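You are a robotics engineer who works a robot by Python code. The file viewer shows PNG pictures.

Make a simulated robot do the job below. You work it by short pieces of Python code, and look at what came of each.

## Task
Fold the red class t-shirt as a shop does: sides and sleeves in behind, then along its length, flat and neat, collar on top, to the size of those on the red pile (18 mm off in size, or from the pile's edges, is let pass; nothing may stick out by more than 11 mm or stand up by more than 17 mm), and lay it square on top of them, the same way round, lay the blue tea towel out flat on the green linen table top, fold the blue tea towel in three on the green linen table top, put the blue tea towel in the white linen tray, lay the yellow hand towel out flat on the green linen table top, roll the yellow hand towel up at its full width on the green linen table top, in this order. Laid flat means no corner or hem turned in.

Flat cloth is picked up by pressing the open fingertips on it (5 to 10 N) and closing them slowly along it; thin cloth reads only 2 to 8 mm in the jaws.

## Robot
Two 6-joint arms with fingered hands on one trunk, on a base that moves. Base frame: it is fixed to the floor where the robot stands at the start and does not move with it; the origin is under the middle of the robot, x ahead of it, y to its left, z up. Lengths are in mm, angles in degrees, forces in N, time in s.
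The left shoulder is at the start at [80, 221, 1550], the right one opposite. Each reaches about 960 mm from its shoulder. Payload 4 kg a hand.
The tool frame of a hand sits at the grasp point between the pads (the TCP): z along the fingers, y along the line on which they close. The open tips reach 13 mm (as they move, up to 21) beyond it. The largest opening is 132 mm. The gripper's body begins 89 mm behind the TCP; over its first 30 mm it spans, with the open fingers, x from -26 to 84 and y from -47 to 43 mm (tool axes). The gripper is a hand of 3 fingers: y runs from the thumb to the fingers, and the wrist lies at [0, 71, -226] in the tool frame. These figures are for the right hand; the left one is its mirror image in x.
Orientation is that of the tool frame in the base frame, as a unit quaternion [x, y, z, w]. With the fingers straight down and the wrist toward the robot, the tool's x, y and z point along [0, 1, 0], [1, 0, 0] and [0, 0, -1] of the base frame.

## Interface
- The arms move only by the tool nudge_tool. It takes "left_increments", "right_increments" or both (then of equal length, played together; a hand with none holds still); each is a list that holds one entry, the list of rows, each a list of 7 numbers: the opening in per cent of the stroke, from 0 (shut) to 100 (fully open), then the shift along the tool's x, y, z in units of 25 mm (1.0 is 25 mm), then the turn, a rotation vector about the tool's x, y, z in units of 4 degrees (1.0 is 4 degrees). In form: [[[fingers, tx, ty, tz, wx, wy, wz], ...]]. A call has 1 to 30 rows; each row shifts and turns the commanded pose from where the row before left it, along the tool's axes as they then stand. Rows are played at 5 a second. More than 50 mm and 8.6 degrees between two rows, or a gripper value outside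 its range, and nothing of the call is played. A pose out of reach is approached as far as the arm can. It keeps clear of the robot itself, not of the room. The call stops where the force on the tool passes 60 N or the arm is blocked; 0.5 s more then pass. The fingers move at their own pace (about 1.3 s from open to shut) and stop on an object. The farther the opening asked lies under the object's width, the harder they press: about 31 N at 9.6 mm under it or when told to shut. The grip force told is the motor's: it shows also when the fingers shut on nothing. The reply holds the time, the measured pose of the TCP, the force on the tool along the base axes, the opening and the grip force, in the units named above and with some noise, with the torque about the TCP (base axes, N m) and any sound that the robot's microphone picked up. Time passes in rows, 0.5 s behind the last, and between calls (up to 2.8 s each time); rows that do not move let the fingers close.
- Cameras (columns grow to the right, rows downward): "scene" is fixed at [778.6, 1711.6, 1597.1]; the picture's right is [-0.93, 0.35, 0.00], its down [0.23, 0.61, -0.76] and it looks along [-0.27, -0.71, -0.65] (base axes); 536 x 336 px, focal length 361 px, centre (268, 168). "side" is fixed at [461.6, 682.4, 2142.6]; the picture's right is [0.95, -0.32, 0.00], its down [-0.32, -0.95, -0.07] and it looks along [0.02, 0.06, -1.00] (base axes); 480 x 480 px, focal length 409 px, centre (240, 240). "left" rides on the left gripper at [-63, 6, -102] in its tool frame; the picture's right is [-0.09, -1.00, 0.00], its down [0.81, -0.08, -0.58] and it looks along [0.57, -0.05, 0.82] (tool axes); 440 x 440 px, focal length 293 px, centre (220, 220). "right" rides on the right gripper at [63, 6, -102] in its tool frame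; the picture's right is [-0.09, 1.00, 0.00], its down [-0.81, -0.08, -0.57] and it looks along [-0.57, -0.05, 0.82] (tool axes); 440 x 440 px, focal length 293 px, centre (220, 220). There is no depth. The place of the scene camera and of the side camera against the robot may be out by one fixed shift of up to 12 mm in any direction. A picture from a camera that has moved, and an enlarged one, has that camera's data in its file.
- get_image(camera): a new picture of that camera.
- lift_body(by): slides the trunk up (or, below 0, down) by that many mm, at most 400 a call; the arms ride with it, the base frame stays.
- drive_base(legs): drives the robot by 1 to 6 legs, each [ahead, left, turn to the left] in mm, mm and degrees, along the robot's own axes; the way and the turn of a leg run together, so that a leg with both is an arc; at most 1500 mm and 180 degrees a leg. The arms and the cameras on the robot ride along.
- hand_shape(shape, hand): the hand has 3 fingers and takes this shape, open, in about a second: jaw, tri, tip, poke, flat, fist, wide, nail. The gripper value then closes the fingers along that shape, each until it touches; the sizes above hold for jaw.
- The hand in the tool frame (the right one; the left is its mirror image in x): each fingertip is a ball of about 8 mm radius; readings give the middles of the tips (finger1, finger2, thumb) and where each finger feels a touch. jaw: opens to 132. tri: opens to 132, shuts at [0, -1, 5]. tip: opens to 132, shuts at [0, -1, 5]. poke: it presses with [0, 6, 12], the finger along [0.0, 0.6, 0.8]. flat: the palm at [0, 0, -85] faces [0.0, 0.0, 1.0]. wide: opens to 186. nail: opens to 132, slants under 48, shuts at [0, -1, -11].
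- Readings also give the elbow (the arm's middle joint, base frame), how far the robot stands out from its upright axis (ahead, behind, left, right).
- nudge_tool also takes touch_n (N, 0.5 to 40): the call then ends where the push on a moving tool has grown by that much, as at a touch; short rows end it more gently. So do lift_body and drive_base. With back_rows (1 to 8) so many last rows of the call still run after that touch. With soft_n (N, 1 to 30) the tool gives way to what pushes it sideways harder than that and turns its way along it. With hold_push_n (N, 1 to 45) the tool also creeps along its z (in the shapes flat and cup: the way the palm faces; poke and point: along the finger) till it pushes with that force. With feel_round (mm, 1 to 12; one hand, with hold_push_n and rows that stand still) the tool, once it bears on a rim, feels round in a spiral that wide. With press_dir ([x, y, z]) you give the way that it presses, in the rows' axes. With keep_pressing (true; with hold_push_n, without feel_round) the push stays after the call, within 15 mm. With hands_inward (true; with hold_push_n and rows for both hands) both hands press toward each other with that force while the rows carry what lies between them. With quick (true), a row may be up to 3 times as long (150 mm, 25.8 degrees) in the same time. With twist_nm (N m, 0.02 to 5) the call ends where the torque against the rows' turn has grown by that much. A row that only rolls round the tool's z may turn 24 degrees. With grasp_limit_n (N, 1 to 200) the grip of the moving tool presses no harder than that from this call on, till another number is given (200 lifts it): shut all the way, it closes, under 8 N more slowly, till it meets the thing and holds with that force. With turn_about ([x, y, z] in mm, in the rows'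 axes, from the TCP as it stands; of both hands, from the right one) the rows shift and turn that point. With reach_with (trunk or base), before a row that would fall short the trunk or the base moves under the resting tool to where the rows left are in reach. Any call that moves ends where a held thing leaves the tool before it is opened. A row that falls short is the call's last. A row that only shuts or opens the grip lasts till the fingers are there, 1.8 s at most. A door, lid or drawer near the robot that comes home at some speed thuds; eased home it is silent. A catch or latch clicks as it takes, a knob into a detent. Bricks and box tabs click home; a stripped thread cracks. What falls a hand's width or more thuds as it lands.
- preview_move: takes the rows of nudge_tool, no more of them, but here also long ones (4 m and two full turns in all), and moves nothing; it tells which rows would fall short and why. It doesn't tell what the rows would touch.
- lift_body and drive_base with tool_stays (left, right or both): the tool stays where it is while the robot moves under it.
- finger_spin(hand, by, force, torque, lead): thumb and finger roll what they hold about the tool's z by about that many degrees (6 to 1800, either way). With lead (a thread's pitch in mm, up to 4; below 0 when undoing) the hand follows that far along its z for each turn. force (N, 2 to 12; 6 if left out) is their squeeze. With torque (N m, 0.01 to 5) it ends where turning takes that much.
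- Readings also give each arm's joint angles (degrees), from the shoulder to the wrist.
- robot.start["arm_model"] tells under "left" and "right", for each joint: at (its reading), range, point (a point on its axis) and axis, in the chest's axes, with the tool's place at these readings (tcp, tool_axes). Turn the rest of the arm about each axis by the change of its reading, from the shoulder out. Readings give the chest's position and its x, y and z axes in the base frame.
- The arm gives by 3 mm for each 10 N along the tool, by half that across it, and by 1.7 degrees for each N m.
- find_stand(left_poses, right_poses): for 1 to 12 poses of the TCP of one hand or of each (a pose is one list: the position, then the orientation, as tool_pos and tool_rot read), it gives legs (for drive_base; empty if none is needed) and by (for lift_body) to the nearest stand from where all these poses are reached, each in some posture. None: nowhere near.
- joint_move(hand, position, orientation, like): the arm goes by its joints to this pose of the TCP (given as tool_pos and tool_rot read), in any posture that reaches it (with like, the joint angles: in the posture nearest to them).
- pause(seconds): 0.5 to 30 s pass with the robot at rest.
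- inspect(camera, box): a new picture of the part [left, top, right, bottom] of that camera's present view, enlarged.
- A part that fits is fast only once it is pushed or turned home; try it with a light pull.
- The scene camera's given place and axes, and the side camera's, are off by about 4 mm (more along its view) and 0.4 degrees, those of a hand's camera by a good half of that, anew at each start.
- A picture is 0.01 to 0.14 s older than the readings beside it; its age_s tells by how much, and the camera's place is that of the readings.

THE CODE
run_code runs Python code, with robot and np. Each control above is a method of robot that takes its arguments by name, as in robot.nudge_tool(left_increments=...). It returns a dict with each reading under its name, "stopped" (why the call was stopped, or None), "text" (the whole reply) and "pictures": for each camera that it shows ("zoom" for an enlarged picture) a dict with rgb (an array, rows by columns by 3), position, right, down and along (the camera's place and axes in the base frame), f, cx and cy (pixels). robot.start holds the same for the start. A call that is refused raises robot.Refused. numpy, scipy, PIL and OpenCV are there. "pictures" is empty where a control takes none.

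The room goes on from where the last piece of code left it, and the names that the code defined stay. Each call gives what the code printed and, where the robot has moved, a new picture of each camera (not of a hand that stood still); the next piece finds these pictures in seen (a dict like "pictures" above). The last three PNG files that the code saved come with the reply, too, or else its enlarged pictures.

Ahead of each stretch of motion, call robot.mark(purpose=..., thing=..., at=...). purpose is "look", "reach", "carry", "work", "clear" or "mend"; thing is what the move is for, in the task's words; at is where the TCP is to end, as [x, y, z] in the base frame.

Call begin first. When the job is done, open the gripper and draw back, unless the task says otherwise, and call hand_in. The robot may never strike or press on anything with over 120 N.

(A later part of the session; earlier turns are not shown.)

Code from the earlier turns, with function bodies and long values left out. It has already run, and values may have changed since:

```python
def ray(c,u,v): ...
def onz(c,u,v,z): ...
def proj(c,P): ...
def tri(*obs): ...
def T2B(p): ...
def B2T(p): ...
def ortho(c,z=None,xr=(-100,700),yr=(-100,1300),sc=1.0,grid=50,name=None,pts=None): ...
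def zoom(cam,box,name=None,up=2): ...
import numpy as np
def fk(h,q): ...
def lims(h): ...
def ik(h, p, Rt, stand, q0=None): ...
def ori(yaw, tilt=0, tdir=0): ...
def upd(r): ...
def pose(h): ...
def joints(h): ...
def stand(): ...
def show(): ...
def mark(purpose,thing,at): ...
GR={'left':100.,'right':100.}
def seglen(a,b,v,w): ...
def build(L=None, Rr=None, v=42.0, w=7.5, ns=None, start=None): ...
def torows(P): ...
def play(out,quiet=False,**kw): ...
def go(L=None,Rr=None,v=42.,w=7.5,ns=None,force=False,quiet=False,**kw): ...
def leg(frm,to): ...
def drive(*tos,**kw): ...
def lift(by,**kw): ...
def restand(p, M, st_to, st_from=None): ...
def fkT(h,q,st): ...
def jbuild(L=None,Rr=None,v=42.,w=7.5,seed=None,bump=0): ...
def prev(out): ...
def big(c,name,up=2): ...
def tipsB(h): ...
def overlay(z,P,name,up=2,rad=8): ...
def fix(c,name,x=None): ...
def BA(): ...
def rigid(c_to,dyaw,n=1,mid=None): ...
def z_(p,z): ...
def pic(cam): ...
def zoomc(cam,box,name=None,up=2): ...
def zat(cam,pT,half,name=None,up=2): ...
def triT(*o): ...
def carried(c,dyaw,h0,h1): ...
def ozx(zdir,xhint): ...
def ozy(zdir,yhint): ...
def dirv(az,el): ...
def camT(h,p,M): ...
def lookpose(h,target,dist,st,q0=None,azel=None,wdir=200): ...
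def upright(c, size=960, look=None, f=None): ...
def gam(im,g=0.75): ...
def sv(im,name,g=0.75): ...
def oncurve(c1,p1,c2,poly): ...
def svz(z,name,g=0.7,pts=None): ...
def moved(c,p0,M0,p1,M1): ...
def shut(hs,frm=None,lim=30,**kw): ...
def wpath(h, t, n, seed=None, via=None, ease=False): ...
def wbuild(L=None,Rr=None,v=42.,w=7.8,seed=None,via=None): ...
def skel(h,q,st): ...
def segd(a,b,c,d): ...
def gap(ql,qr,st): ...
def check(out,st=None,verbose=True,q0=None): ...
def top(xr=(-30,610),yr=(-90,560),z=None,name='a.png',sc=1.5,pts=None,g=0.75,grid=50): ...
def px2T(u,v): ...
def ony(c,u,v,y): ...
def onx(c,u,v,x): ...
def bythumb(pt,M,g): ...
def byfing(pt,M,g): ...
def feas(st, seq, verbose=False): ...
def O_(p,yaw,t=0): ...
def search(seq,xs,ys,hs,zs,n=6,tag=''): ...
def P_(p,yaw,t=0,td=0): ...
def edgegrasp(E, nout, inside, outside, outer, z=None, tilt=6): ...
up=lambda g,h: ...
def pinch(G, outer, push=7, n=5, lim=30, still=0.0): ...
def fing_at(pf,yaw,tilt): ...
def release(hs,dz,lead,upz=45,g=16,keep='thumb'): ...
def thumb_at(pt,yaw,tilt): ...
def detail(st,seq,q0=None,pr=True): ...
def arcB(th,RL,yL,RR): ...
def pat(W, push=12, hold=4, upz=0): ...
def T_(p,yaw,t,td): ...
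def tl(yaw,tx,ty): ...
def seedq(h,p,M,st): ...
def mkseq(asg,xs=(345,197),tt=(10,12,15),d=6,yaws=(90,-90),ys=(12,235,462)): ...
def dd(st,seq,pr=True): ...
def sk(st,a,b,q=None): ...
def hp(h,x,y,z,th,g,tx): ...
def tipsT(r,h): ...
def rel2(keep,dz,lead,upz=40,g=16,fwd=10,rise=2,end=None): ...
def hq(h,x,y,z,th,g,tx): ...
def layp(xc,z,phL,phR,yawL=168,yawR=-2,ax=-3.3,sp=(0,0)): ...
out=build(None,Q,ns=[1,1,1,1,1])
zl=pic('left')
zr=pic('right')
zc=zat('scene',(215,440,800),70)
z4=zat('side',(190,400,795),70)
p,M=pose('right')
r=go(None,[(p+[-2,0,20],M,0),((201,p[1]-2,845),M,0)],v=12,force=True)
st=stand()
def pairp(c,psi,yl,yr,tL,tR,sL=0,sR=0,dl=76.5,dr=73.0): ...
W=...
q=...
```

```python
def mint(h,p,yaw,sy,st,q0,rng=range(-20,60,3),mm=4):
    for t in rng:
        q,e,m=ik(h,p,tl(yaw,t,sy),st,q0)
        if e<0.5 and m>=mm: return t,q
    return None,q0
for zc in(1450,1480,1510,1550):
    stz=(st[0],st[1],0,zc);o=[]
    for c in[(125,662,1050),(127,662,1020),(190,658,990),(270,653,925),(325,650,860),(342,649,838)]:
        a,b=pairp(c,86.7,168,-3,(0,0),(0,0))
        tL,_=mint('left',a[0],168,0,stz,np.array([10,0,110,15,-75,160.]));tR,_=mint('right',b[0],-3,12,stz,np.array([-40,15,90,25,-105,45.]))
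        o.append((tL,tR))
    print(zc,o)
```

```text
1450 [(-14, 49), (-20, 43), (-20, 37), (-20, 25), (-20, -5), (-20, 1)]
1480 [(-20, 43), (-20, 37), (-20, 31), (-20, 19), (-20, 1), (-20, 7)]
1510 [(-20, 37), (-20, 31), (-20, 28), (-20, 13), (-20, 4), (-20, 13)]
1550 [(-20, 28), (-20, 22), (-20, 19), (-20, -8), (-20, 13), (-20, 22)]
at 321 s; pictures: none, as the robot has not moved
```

```python
stz=(st[0],st[1],0,1495)
W=[pairp((268,410,1000),4,93,-87,(6,-12),(20,-8)),
   pairp((250,440,1052),22,110,-70,(10,-6),(26,0)),
   pairp((215,510,1064),45,130,-46,(10,-3),(34,6)),
   pairp((165,590,1064),69,152,-22,(8,0),(41,10)),
   pairp((122,662,1056),86.7,168,-3,(6,0),(43,12)),
   pairp((124,662,1020),86.7,168,-3,(2,0),(37,12)),
   pairp((190,658,990),86.7,168,-3,(-5,0),(32,12)),
   pairp((270,653,925),86.7,168,-3,(-10,0),(20,12)),
   pairp((325,650,860),86.7,168,-3,(-14,0),(11,12)),
   pairp((342,649,840),86.7,168,-3,(-15,0),(11,12))]
q={h:joints(h) for h in('left','right')};ok=True
for a,b in W:
    o,g_,q=sk(stz,a,b,q);print(o,g_);ok&=(o[0][1]<2 and o[1][1]<2 and g_[0]>=28)
if ok:
    mark('carry','red class t-shirt',(342,649,840))
    r=lift(95)
    r=go([w[0] for w in W[:2]],[w[1] for w in W[:2]],v=22)
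    svz(pic('right'),'a.png');svz(pic('left'),'b.png');svz(zat('scene',(255,430,930),190),'c.png',g=0.6)
```

```text
[('l', 0, 36, [-20, 17, 88, 46, -79, 113]), ('r', 0, 21, [-22, -13, 126, 24, -86, 106])] (42, 2, 4)
[('l', 0, 35, [-20, 10, 108, 32, -80, 132]), ('r', 0, 12, [-19, -14, 135, 32, -97, 91])] (48, 2, 4)
[('l', 0, 22, [-12, -2, 125, 24, -80, 146]), ('r', 0, 10, [-30, -15, 137, 28, -100, 76])] (60, 2, 4)
[('l', 0, 8, [-2, -16, 139, 17, -78, 156]), ('r', 0, 12, [-47, -12, 134, 15, -103, 66])] (59, 2, 4)
[('l', 0, 2, [17, -27, 145, 20, -77, 154]), ('r', 0, 6, [-61, -5, 126, 4, -109, 61])] (53, 2, 4)
[('l', 0, 8, [15, -26, 139, 18, -75, 154]), ('r', 0, 8, [-57, -5, 121, 10, -107, 59])] (51, 2, 4)
[('l', 0, 11, [10, -12, 125, 13, -81, 161]), ('r', 0, 7, [-46, 2, 110, 16, -108, 49])] (54, 2, 4)
[('l', 0, 10, [6, 1, 101, 11, -74, 162]), ('r', 0, 8, [-34, 15, 83, 23, -107, 38])] (48, 2, 4)
[('l', 0, 10, [5, 12, 77, 11, -65, 162]), ('r', 0, 16, [-29, 31, 47, 25, -99, 27])] (44, 2, 4)
[('l', 0, 11, [5, 16, 68, 11, -61, 161]), ('r', 0, 24, [-28, 38, 31, 24, -91, 22])] (45, 2, 4)
t 323.0 stand [-221.8  483.8    0.  1494.6] stopped None
  left [346.4 419.9 939.2] y [-0.    0.93 -0.38] z [-0.   -0.38 -0.93] w 11.7 g 24.3 F [-0.5 -0.3  0.6] q [-15.  20.  72.  61. -77.  98.]
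  right [202.6 420.5 934. ] y [-0.03 -0.95  0.31] z [ 0.2  -0.31 -0.93] w 11.2 g 10.8 F [ 0.4  0.8 -0.7] q [-29.  -7. 111.  14. -84. 116.]
t 325.4 stand [-221.8  483.8    0.  1494.6] stopped None
  left [ 321.6  469.  1052.6] y [-0.33  0.93 -0.16] z [ 0.17 -0.1  -0.98] w 11.1 g 24.2 F [-0.  -0.6 -0.8] q [-20.  10. 108.  32. -80. 133.]
  right [ 181.7  414.  1052.2] y [ 0.3  -0.94  0.15] z [ 0.44 -0.   -0.9 ] w 10.8 g 11.1 F [ 0.4  0.5 -0.2] q [-20. -14. 135.  32. -97.  92.]
at 326 s; pictures: scene, right, left, side, a.png, b.png, c.png
```

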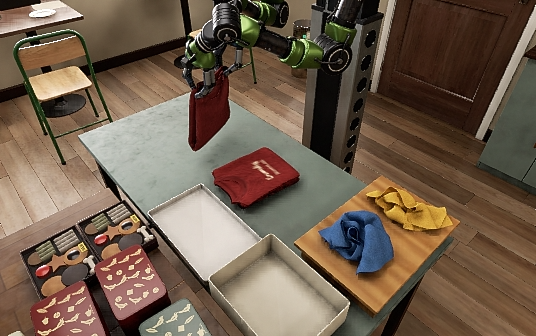

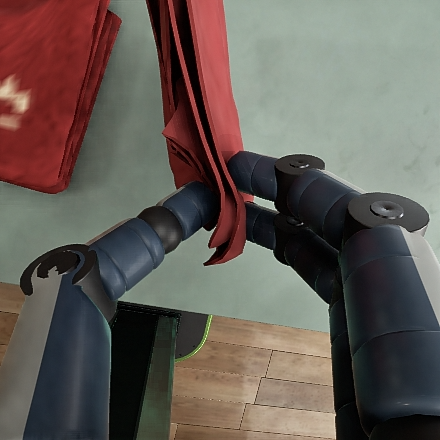

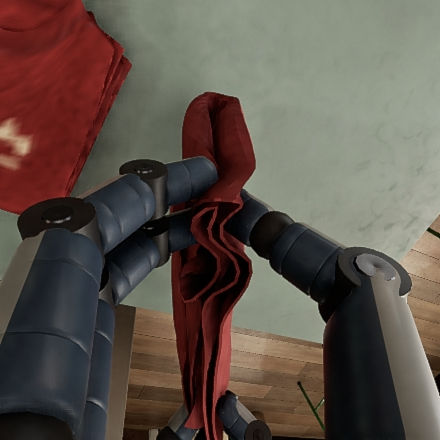

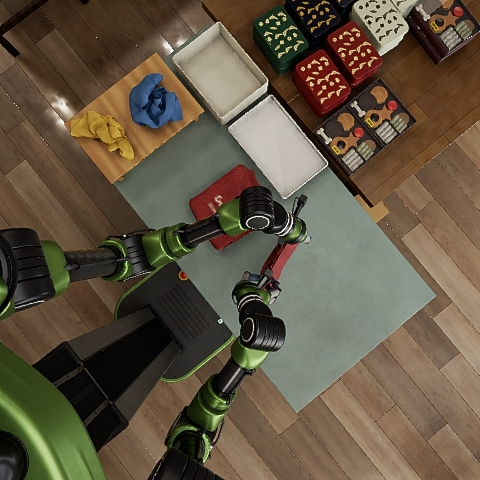

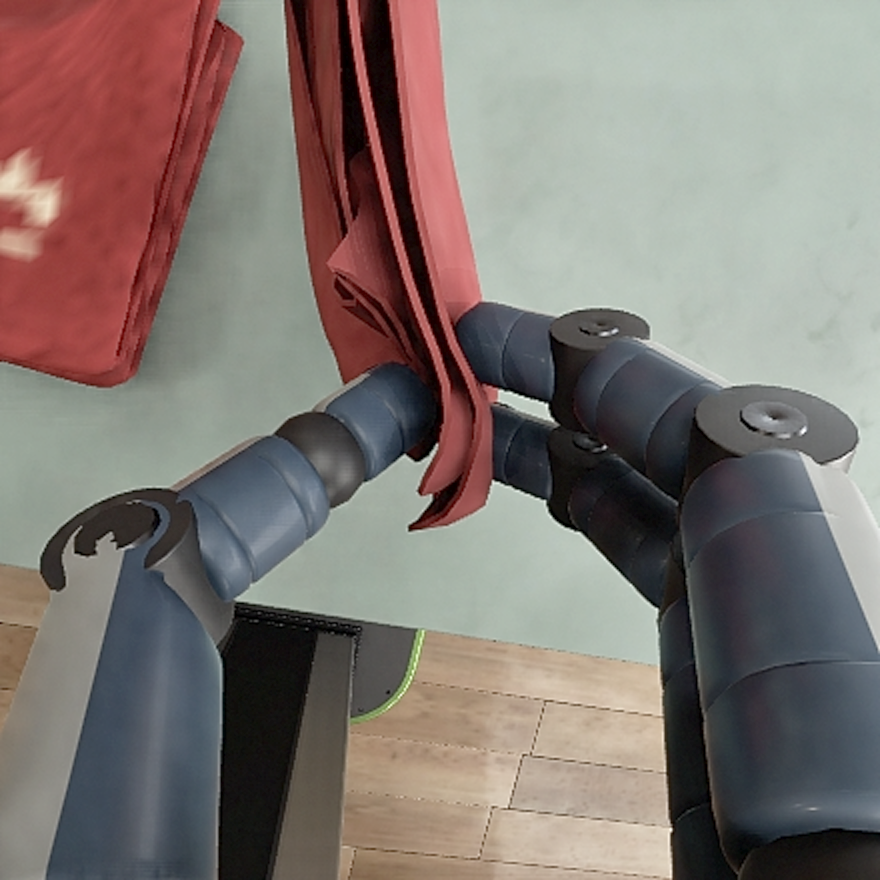

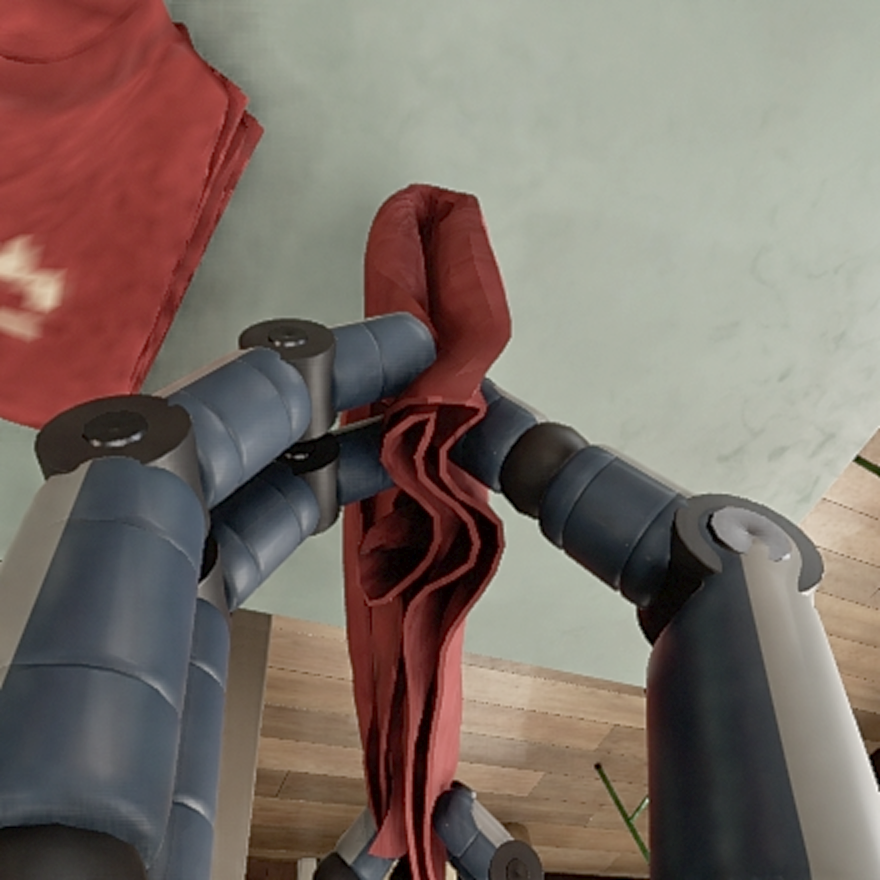

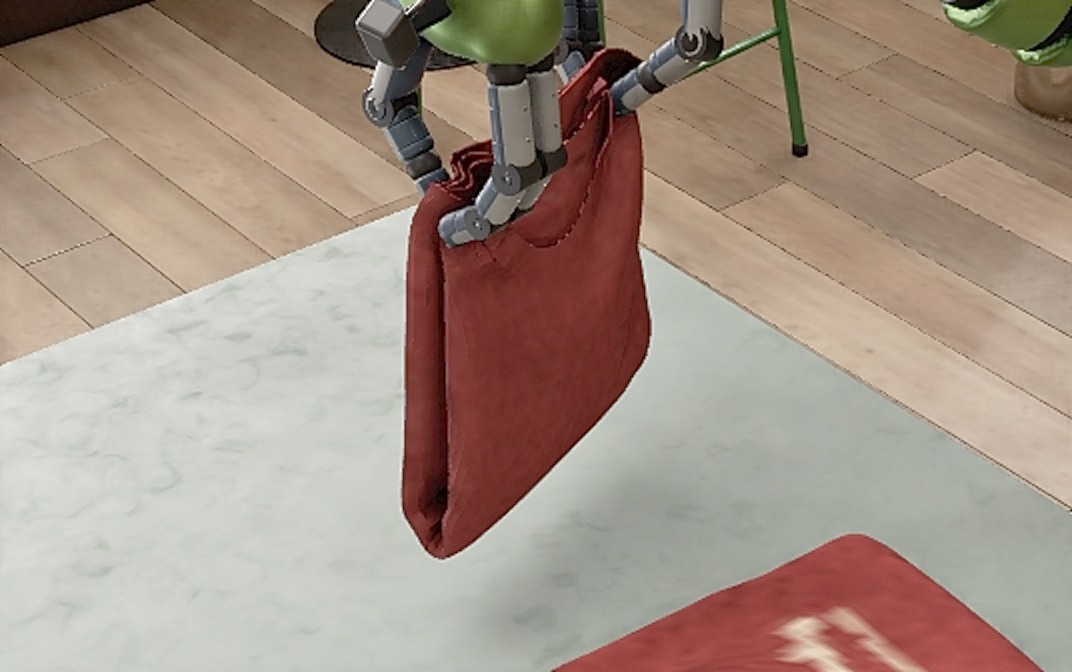

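```python
zl=pic('left');zc=zat('scene',(255,430,930),190)
print('bottom far',triT((zl,425,186),(zc,440,557)))
r=go([w[0] for w in W[2:5]],[w[1] for w in W[2:5]],v=24,w=6)
zl=pic('left');zr=pic('right');zc=zat('scene',(140,660,930),170)
svz(zr,'a.png');svz(zl,'b.png');svz(zc,'c.png',g=0.6)
```

```text
bottom far (array([353.3, 455.1, 839.8]), [1.1, 1.1])
t 329.7 stand [-221.8  483.8    0.  1495.1] stopped None
  left [ 130.7  733.8 1056.3] y [-0.97  0.23 -0.1 ] z [ 0.1  -0.   -0.99] w 10.7 g 24.0 F [ 0.8 -0.1 -0.8] q [ 15. -26. 145.  19. -77. 155.]
  right [ 114.7  589.4 1057.3] y [ 0.74 -0.12  0.66] z [ 0.67  0.19 -0.72] w 9.3 g 10.8 F [-0.   0.4 -0.7] q [ -60.   -5.  127.    5. -109.   60.]
at 330 s; pictures: scene, right, left, side, a.png, b.png, c.png
```

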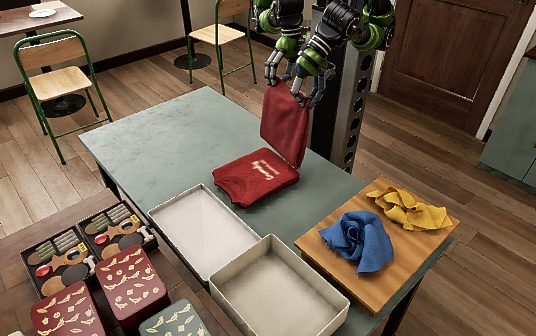

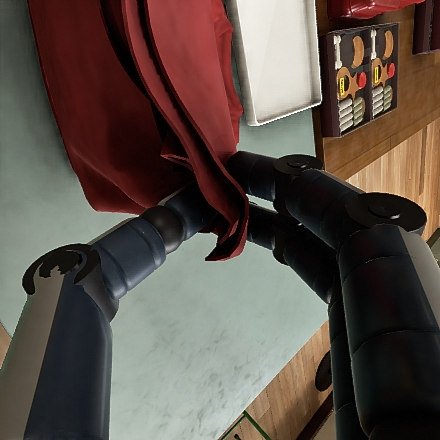

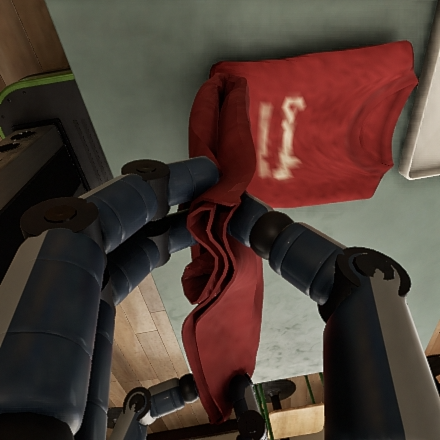

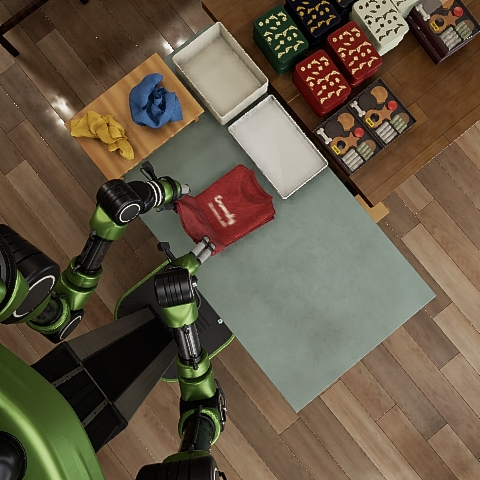

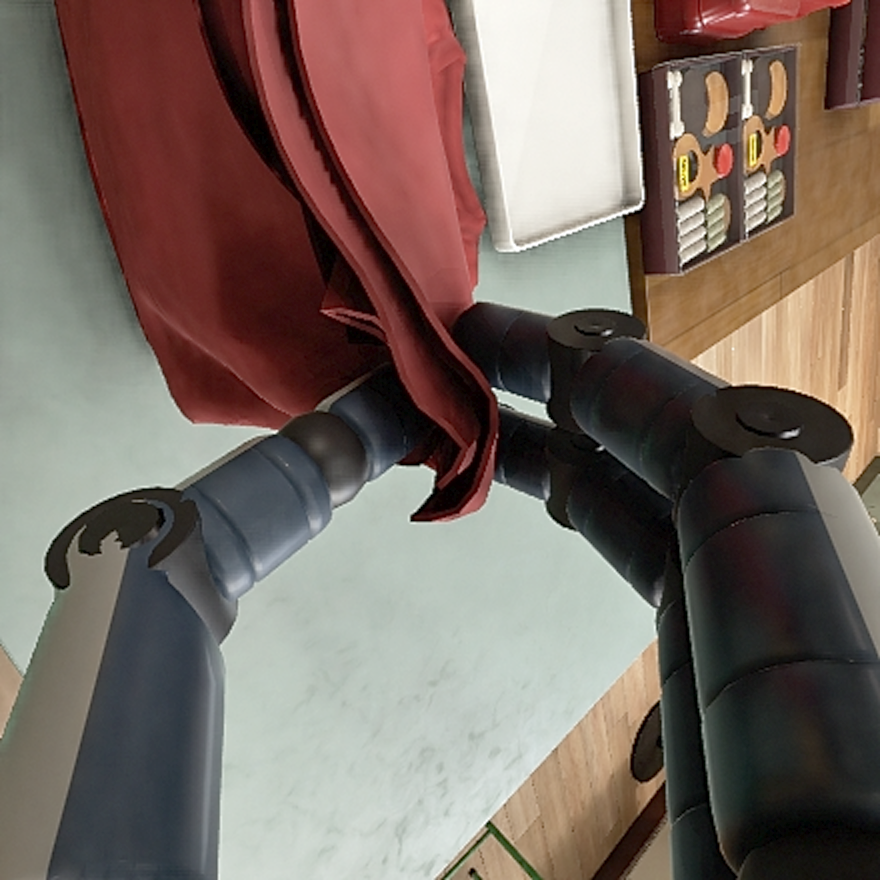

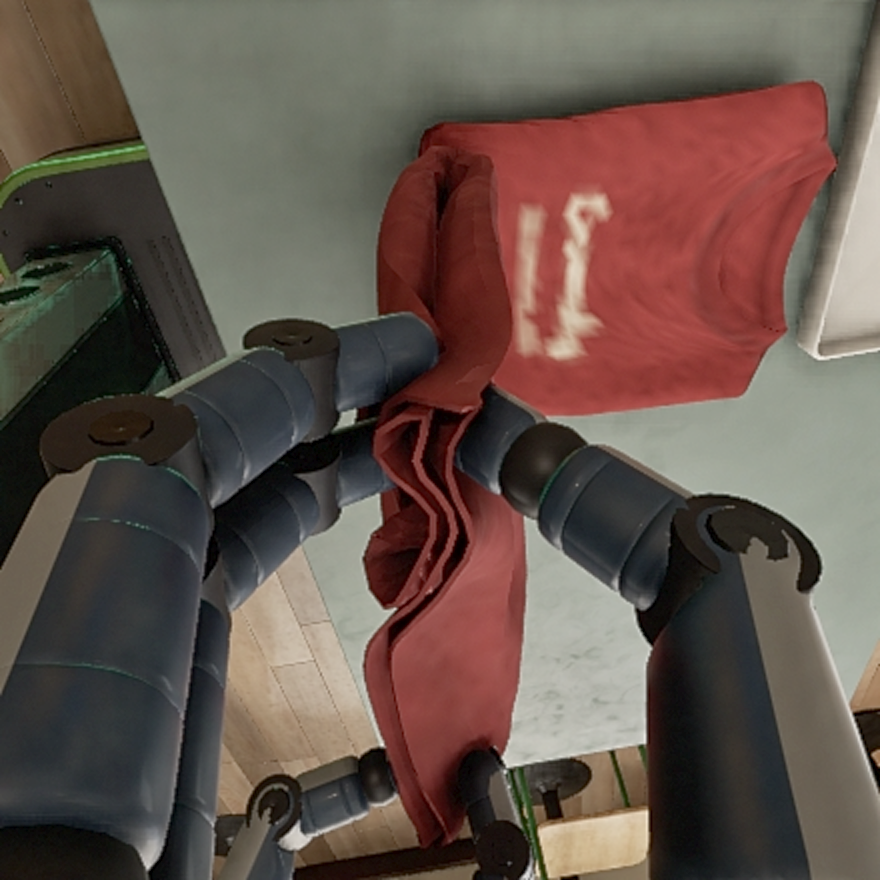

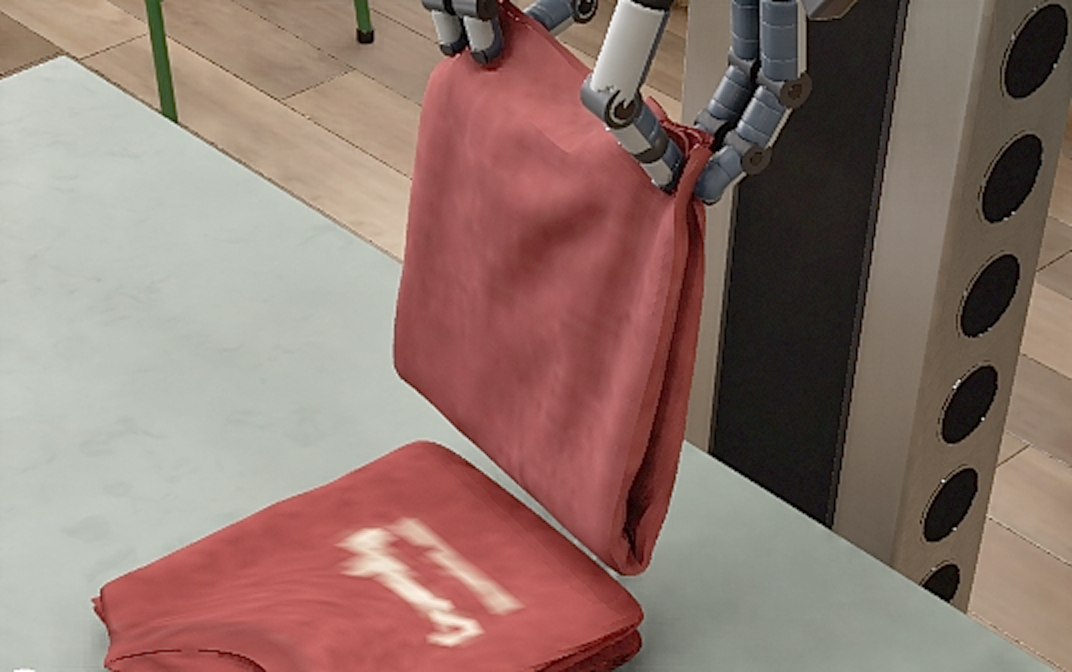

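```python
print('bottom L',triT((zl,452,150),(zc,630,574)),'bottom R',triT((zr,195,423),(zc,400,378)))
W2=[pairp((127,662,1016),86.7,168,-3,(2,0),(37,12)),
    pairp((180,659,1001),86.7,168,-3,(-4,0),(33,12)),
    pairp((235,656,961),86.7,168,-3,(-8,0),(25,12)),
    pairp((280,653.5,911),86.7,168,-3,(-11,0),(18,12))]
r=go([w[0] for w in W2],[w[1] for w in W2],v=[14,18,18,18])
top((80,420),(500,800),z=822,name='a.png',sc=2.2)
svz(zat('scene',(220,660,850),150),'b.png',g=0.6);svz(pic('left'),'c.png')
```

```text
bottom L (array([161.8, 749.1, 842.8]), [2.0, 2.0]) bottom R (array([126.1, 540.8, 830.8]), [5.8, 5.8])
t 334.2 stand [-221.8  483.8    0.  1494.3] stopped None
  left [285.4 731.3 912.7] y [-0.96  0.21  0.18] z [-0.19 -0.   -0.98] w 10.6 g 24.0 F [1.  0.3 0.6] q [  6.   3.  98.  11. -73. 162.]
  right [279.7 578.4 912. ] y [ 0.95 -0.09  0.31] z [ 0.32  0.2  -0.93] w 7.7 g 10.7 F [-0.3  0.1 -0.3] q [ -33.   17.   79.   23. -106.   36.]
at 335 s; pictures: scene, right, left, side, a.png, b.png, c.png
```

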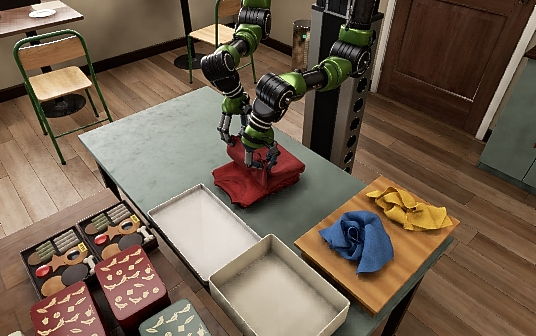

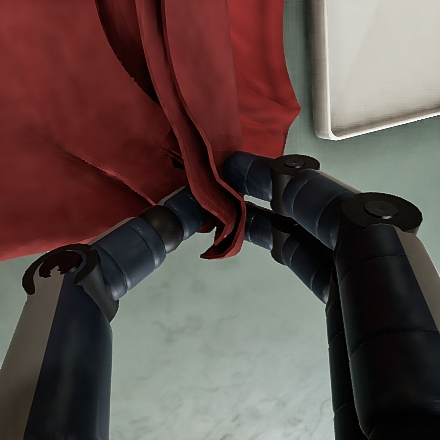

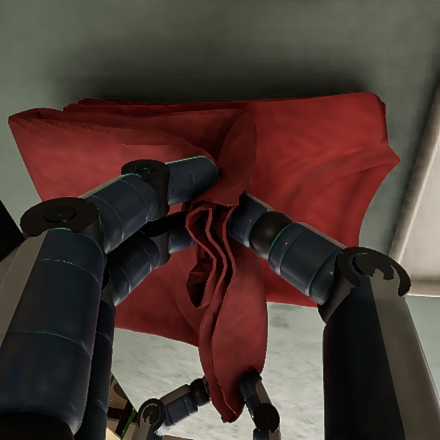

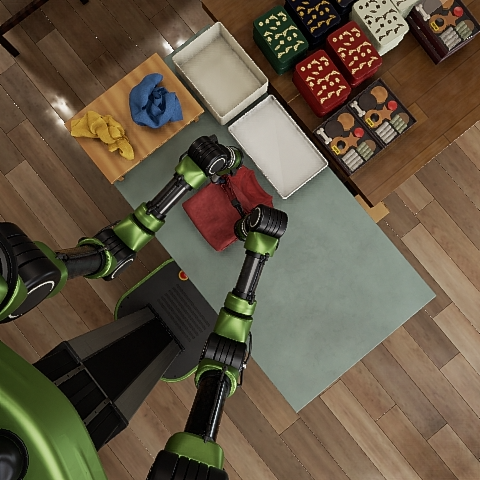

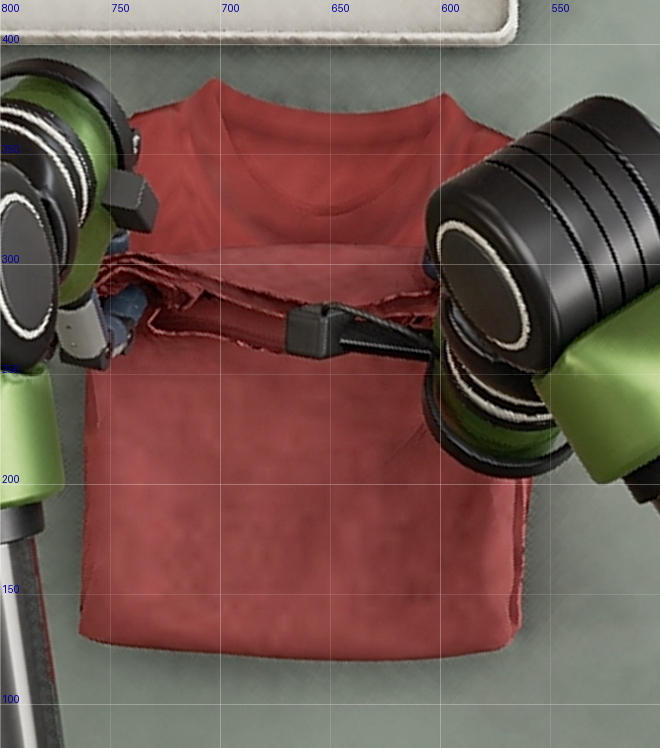

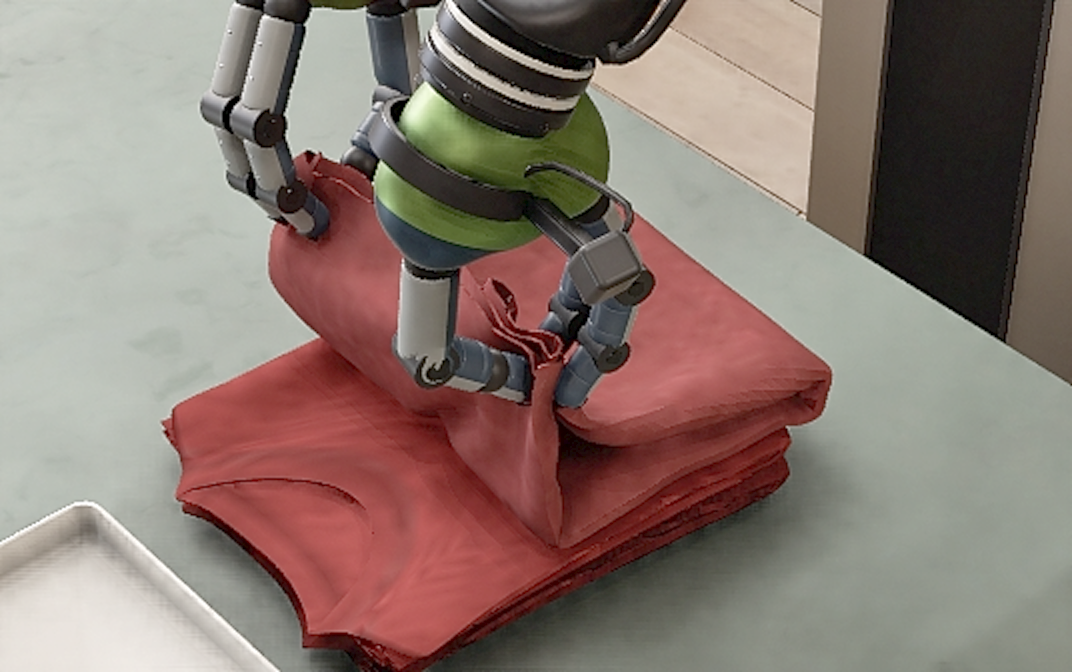

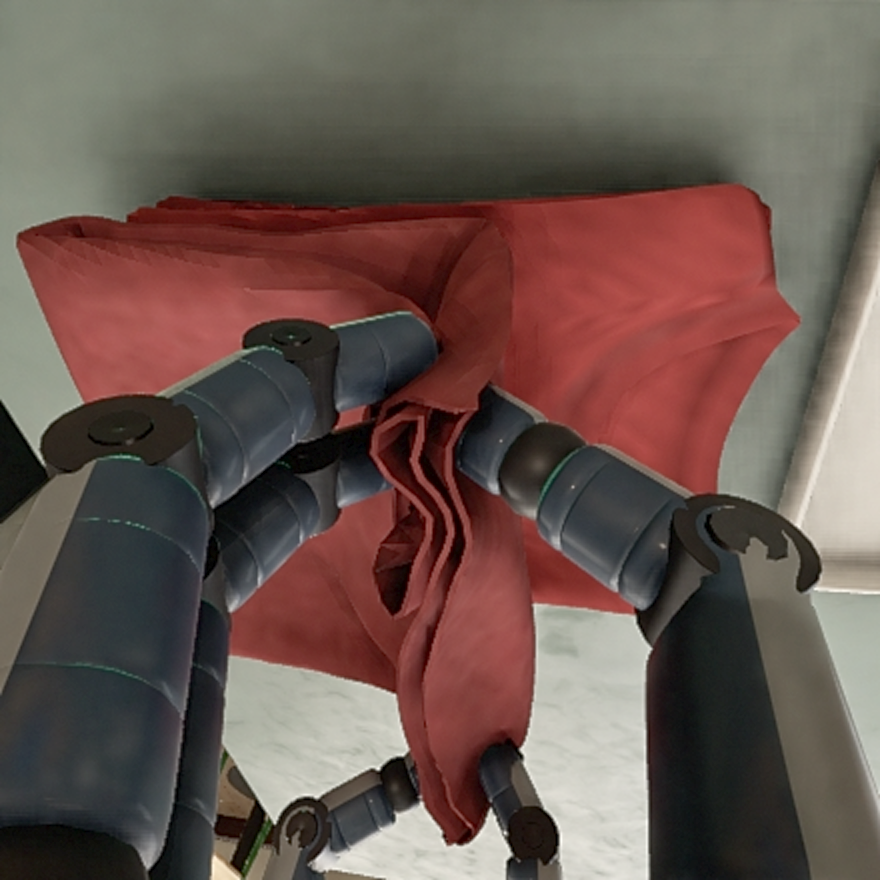

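```python
zl=pic('left');zr=pic('right');zc=zat('scene',(220,660,850),150)
print('hem belly',triT((zl,500,226),(zc,556,545)))
print('U corner',triT((zl,20,236),(zc,829,380)))
print('pile near-left',triT((zl,130,216),(zc,788,440)))
print('front knee',triT((zl,415,305),(zc,600,440)))
print('hem tab top',triT((zl,470,408),(zc,535,365)))
z2=zat('scene',(220,750,850),95);svz(z2,'a.png',g=0.6)
z3=zoomc('left',[0,60,300,360]);svz(z3,'b.png',g=0.6);svz(zr,'c.png',g=0.5)
```

```text
hem belly (array([289.2, 746.3, 829.6]), [2.0, 2.0])
U corner (array([130.4, 755.6, 838.8]), [2.4, 2.4])
pile near-left (array([151.3, 752.3, 810.9]), [0.9, 0.9])
front knee (array([270. , 745.8, 878.4]), [6.5, 6.5])
hem tab top (array([295.9, 744.9, 931.9]), [0.3, 0.3])
at 335 s; pictures: a.png, b.png, c.png
```

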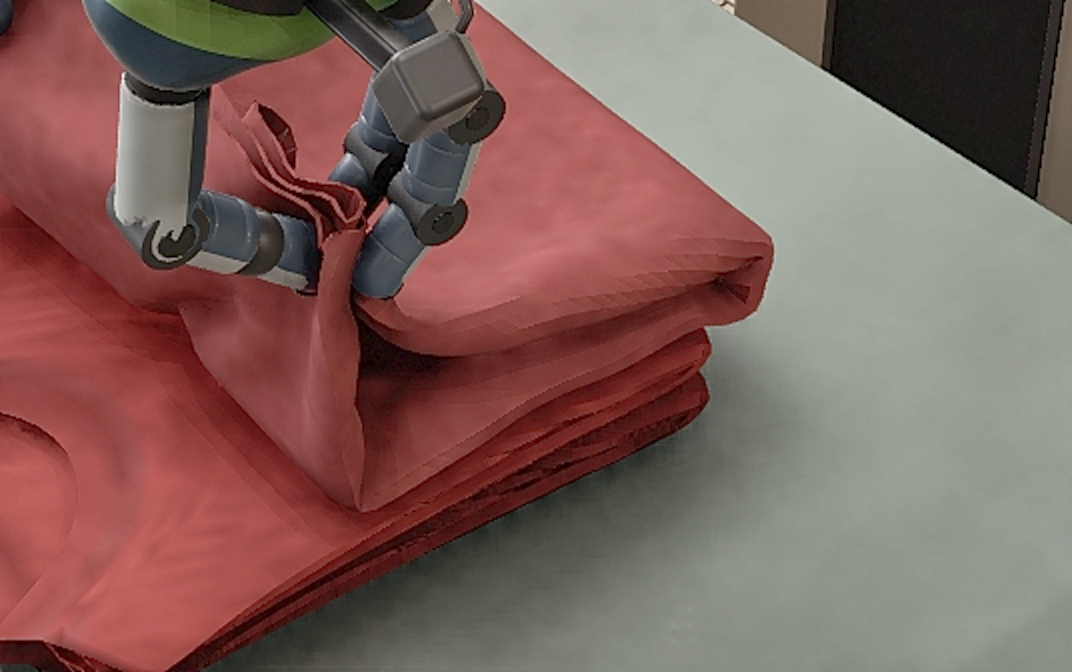

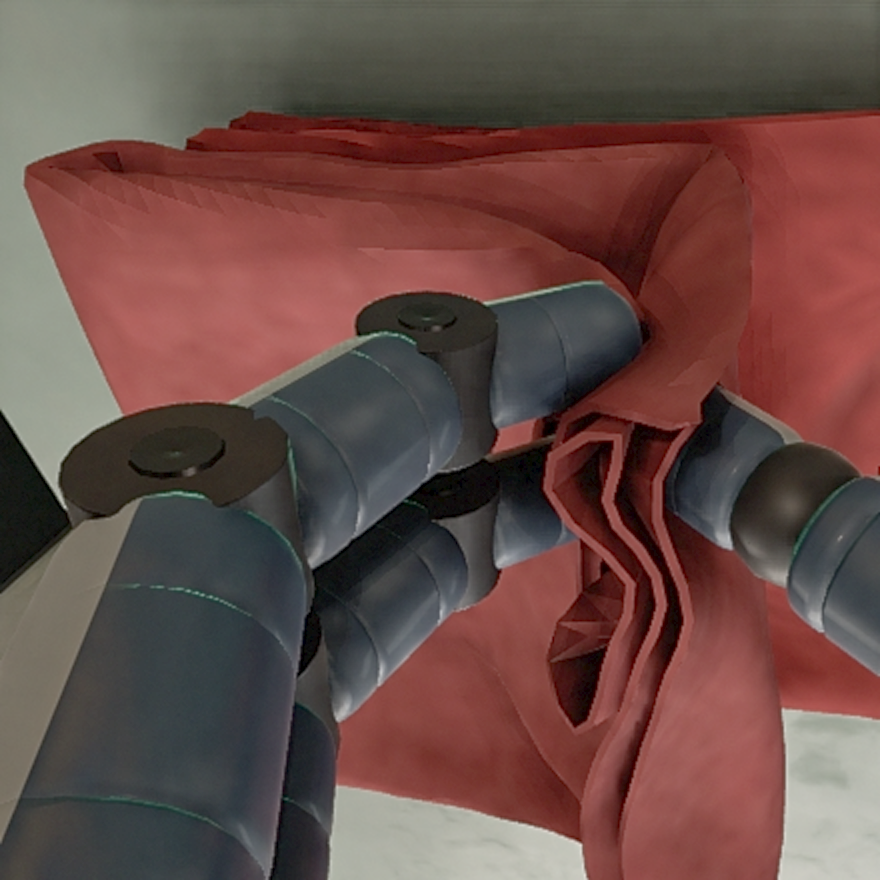

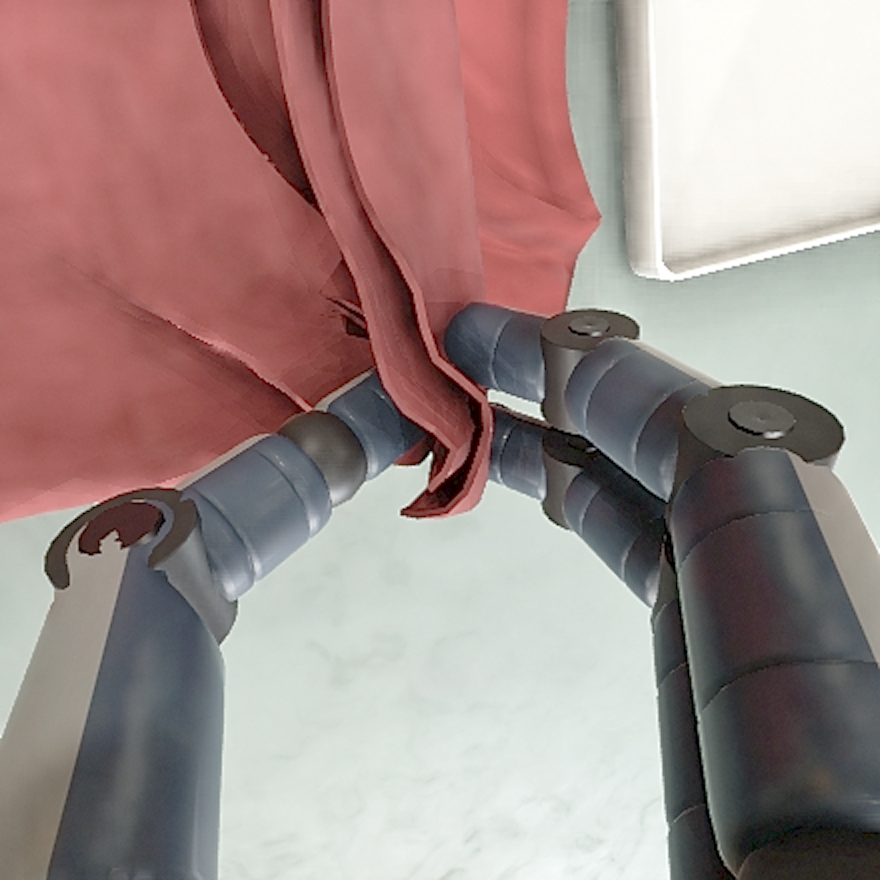

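```python
W3=[pairp((235,656,963),86.7,168,-3,(-11,0),(26,12)),
    pairp((180,659,1008),86.7,168,-3,(-11,0),(34,12)),
    pairp((135,661.5,1040),86.7,168,-3,(-11,0),(41,12)),
    pairp((100,663.5,1042),86.7,168,-3,(-12,0),(43,12))]
q={h:joints(h) for h in('left','right')};ok=True
for a,b in W3:
    o,g_,q=sk(stand(),a,b,q);print(o,g_);ok&=(o[0][1]<2 and o[1][1]<2 and g_[0]>=28)
if ok:
    mark('mend','red class t-shirt',(100,663,1042))
    r=go([w[0] for w in W3],[w[1] for w in W3],v=[22,22,18,14])
    zl=pic('left');zr=pic('right');zc=zat('scene',(120,660,920),170)
    svz(zr,'a.png',g=0.5);svz(zl,'b.png');svz(zc,'c.png',g=0.6)
```

```text
[('l', 0, 9, [7, -3, 112, 11, -82, 163]), ('r', 0, 6, [-39, 8, 98, 20, -109, 44])] (55, 2, 4)
[('l', 0, 9, [9, -9, 126, 12, -91, 163]), ('r', 0, 6, [-48, 1, 114, 14, -109, 51])] (64, 2, 4)
[('l', 0, 10, [11, -13, 136, 13, -96, 162]), ('r', 0, 7, [-57, -4, 123, 7, -108, 58])] (61, 1, 4)
[('l', 0, 7, [13, -18, 140, 14, -97, 160]), ('r', 0, 9, [-64, -7, 126, 4, -106, 64])] (57, 1, 4)
t 338.3 stand [-221.8  483.8    0.  1494.7] stopped None
  left [ 107.5  736.8 1043.2] y [-0.96  0.21  0.2 ] z [-0.21  0.   -0.98] w 10.6 g 24.1 F [ 0.5 -0.6 -0.2] q [ 12. -18. 140.  13. -97. 162.]
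  right [  95.7  590.6 1042.7] y [ 0.74 -0.12  0.66] z [ 0.67  0.19 -0.72] w 7.8 g 10.8 F [-0.3 -0.3 -0.4] q [ -64.   -7.  126.    4. -106.   63.]
at 338 s; pictures: scene, right, left, side, a.png, b.png, c.png
```

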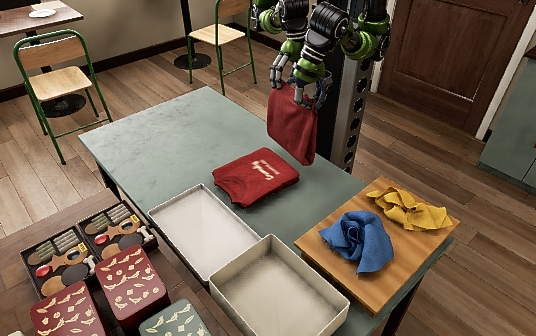

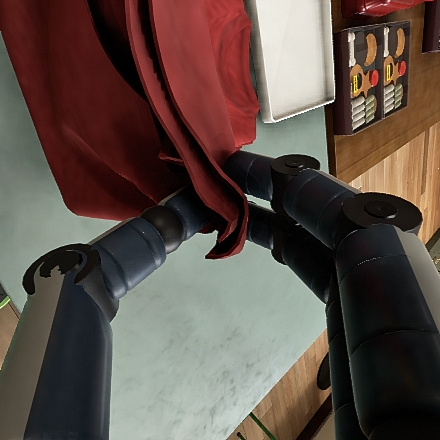

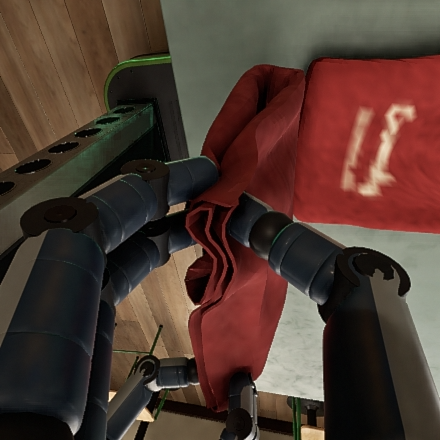

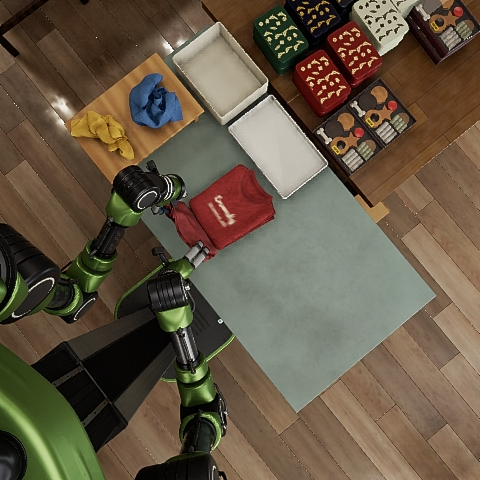

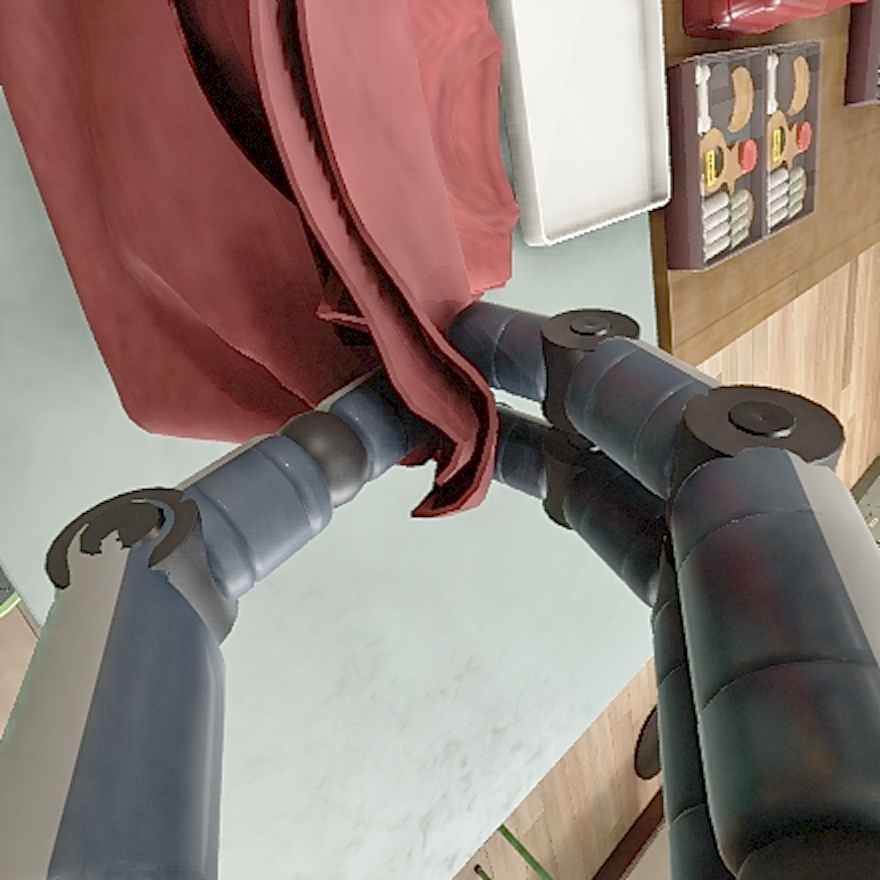

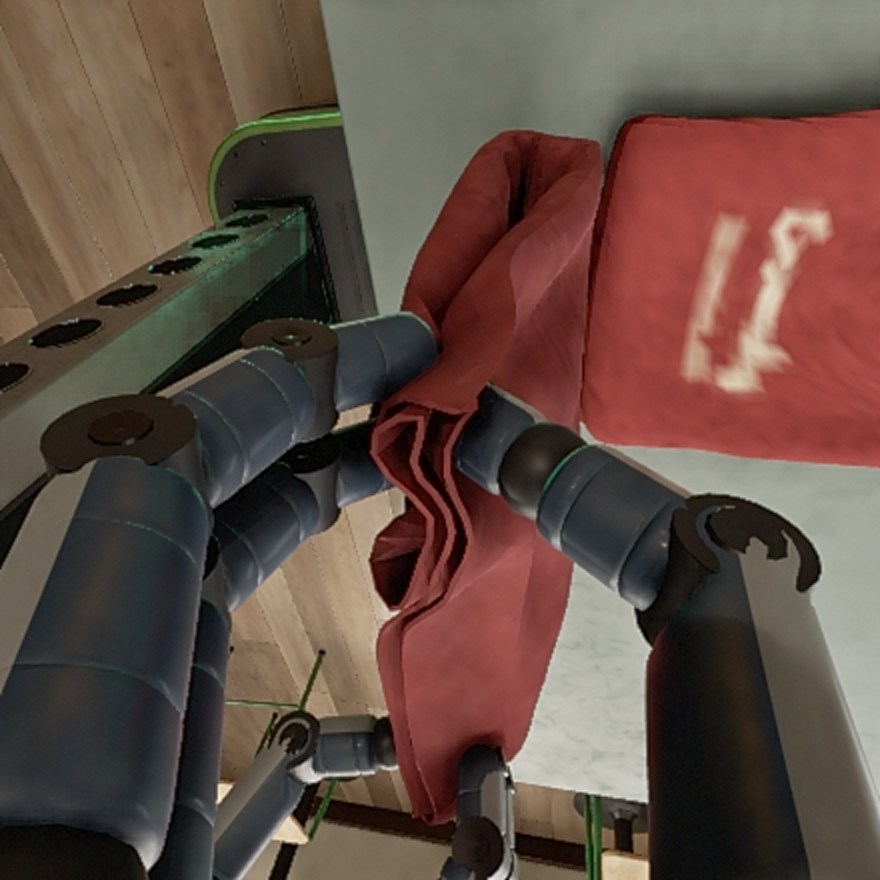

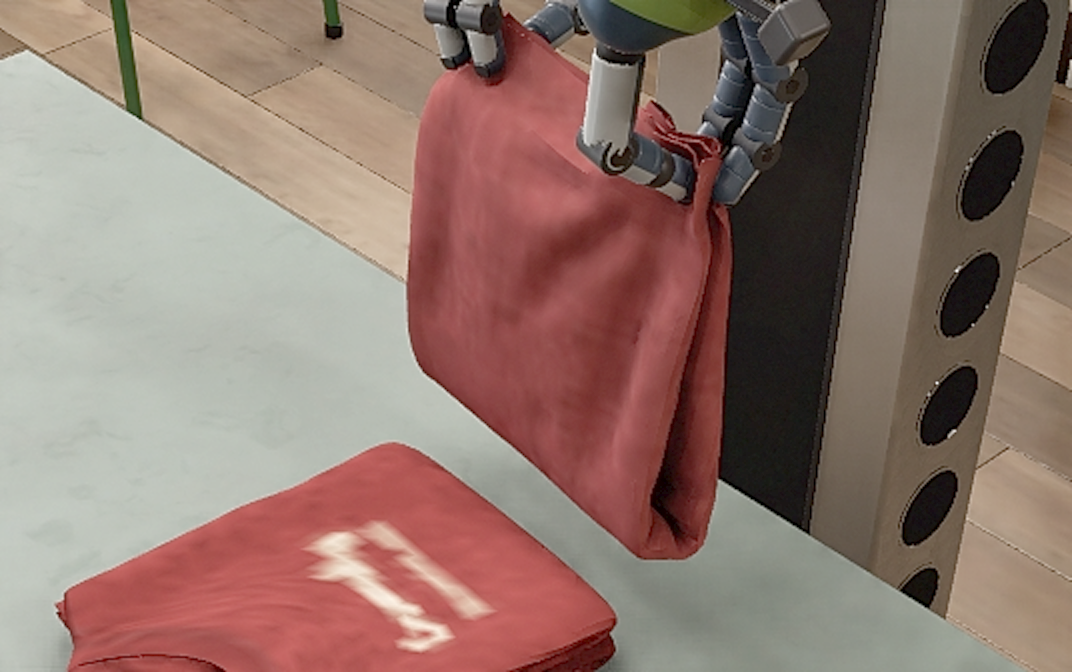

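```python
print('hem side',triT((zl,598,145),(zc,641,557)),'front side',triT((zl,505,133),(zc,698,555)))
W4=[pairp((100,663.5,998),86.7,168,-3,(-10,0),(37,12)),
    pairp((150,661,990),86.7,168,-3,(-8,0),(33,12)),
    pairp((205,658,957),86.7,168,-3,(-8,0),(27,12)),
    pairp((255,655,912),86.7,168,-3,(-11,0),(20,12)),
    pairp((290,653,872),86.7,168,-3,(-13,0),(14,12))]
mark('carry','red class t-shirt',(320,651,846))
r=go([w[0] for w in W4],[w[1] for w in W4],v=[14,16,18,16,13])
top((80,420),(500,800),z=822,name='a.png',sc=2.2)
zc=zat('scene',(230,680,840),140);svz(zc,'b.png',g=0.6);zl=pic('left');svz(zl,'c.png')
```

```text
hem side (array([138.2, 752.5, 845.2]), [1.6, 1.6]) front side (array([ 95.5, 756.1, 823.9]), [0.3, 0.3])
t 344.5 stand [-221.8  483.8    0.  1493.7] stopped None
  left [290.  730.5 870.1] y [-0.95  0.21  0.22] z [-0.22  0.   -0.97] w 10.6 g 24.0 F [0.  1.2 0.1] q [  6.   5.  88.  11. -68. 161.]
  right [285.4 580.7 873.2] y [ 0.97 -0.08  0.23] z [ 0.24  0.21 -0.95] w 7.6 g 10.9 F [-0.6  0.9 -0.7] q [ -31.   22.   65.   24. -102.   32.]
at 345 s; pictures: scene, right, left, side, a.png, b.png, c.png
```

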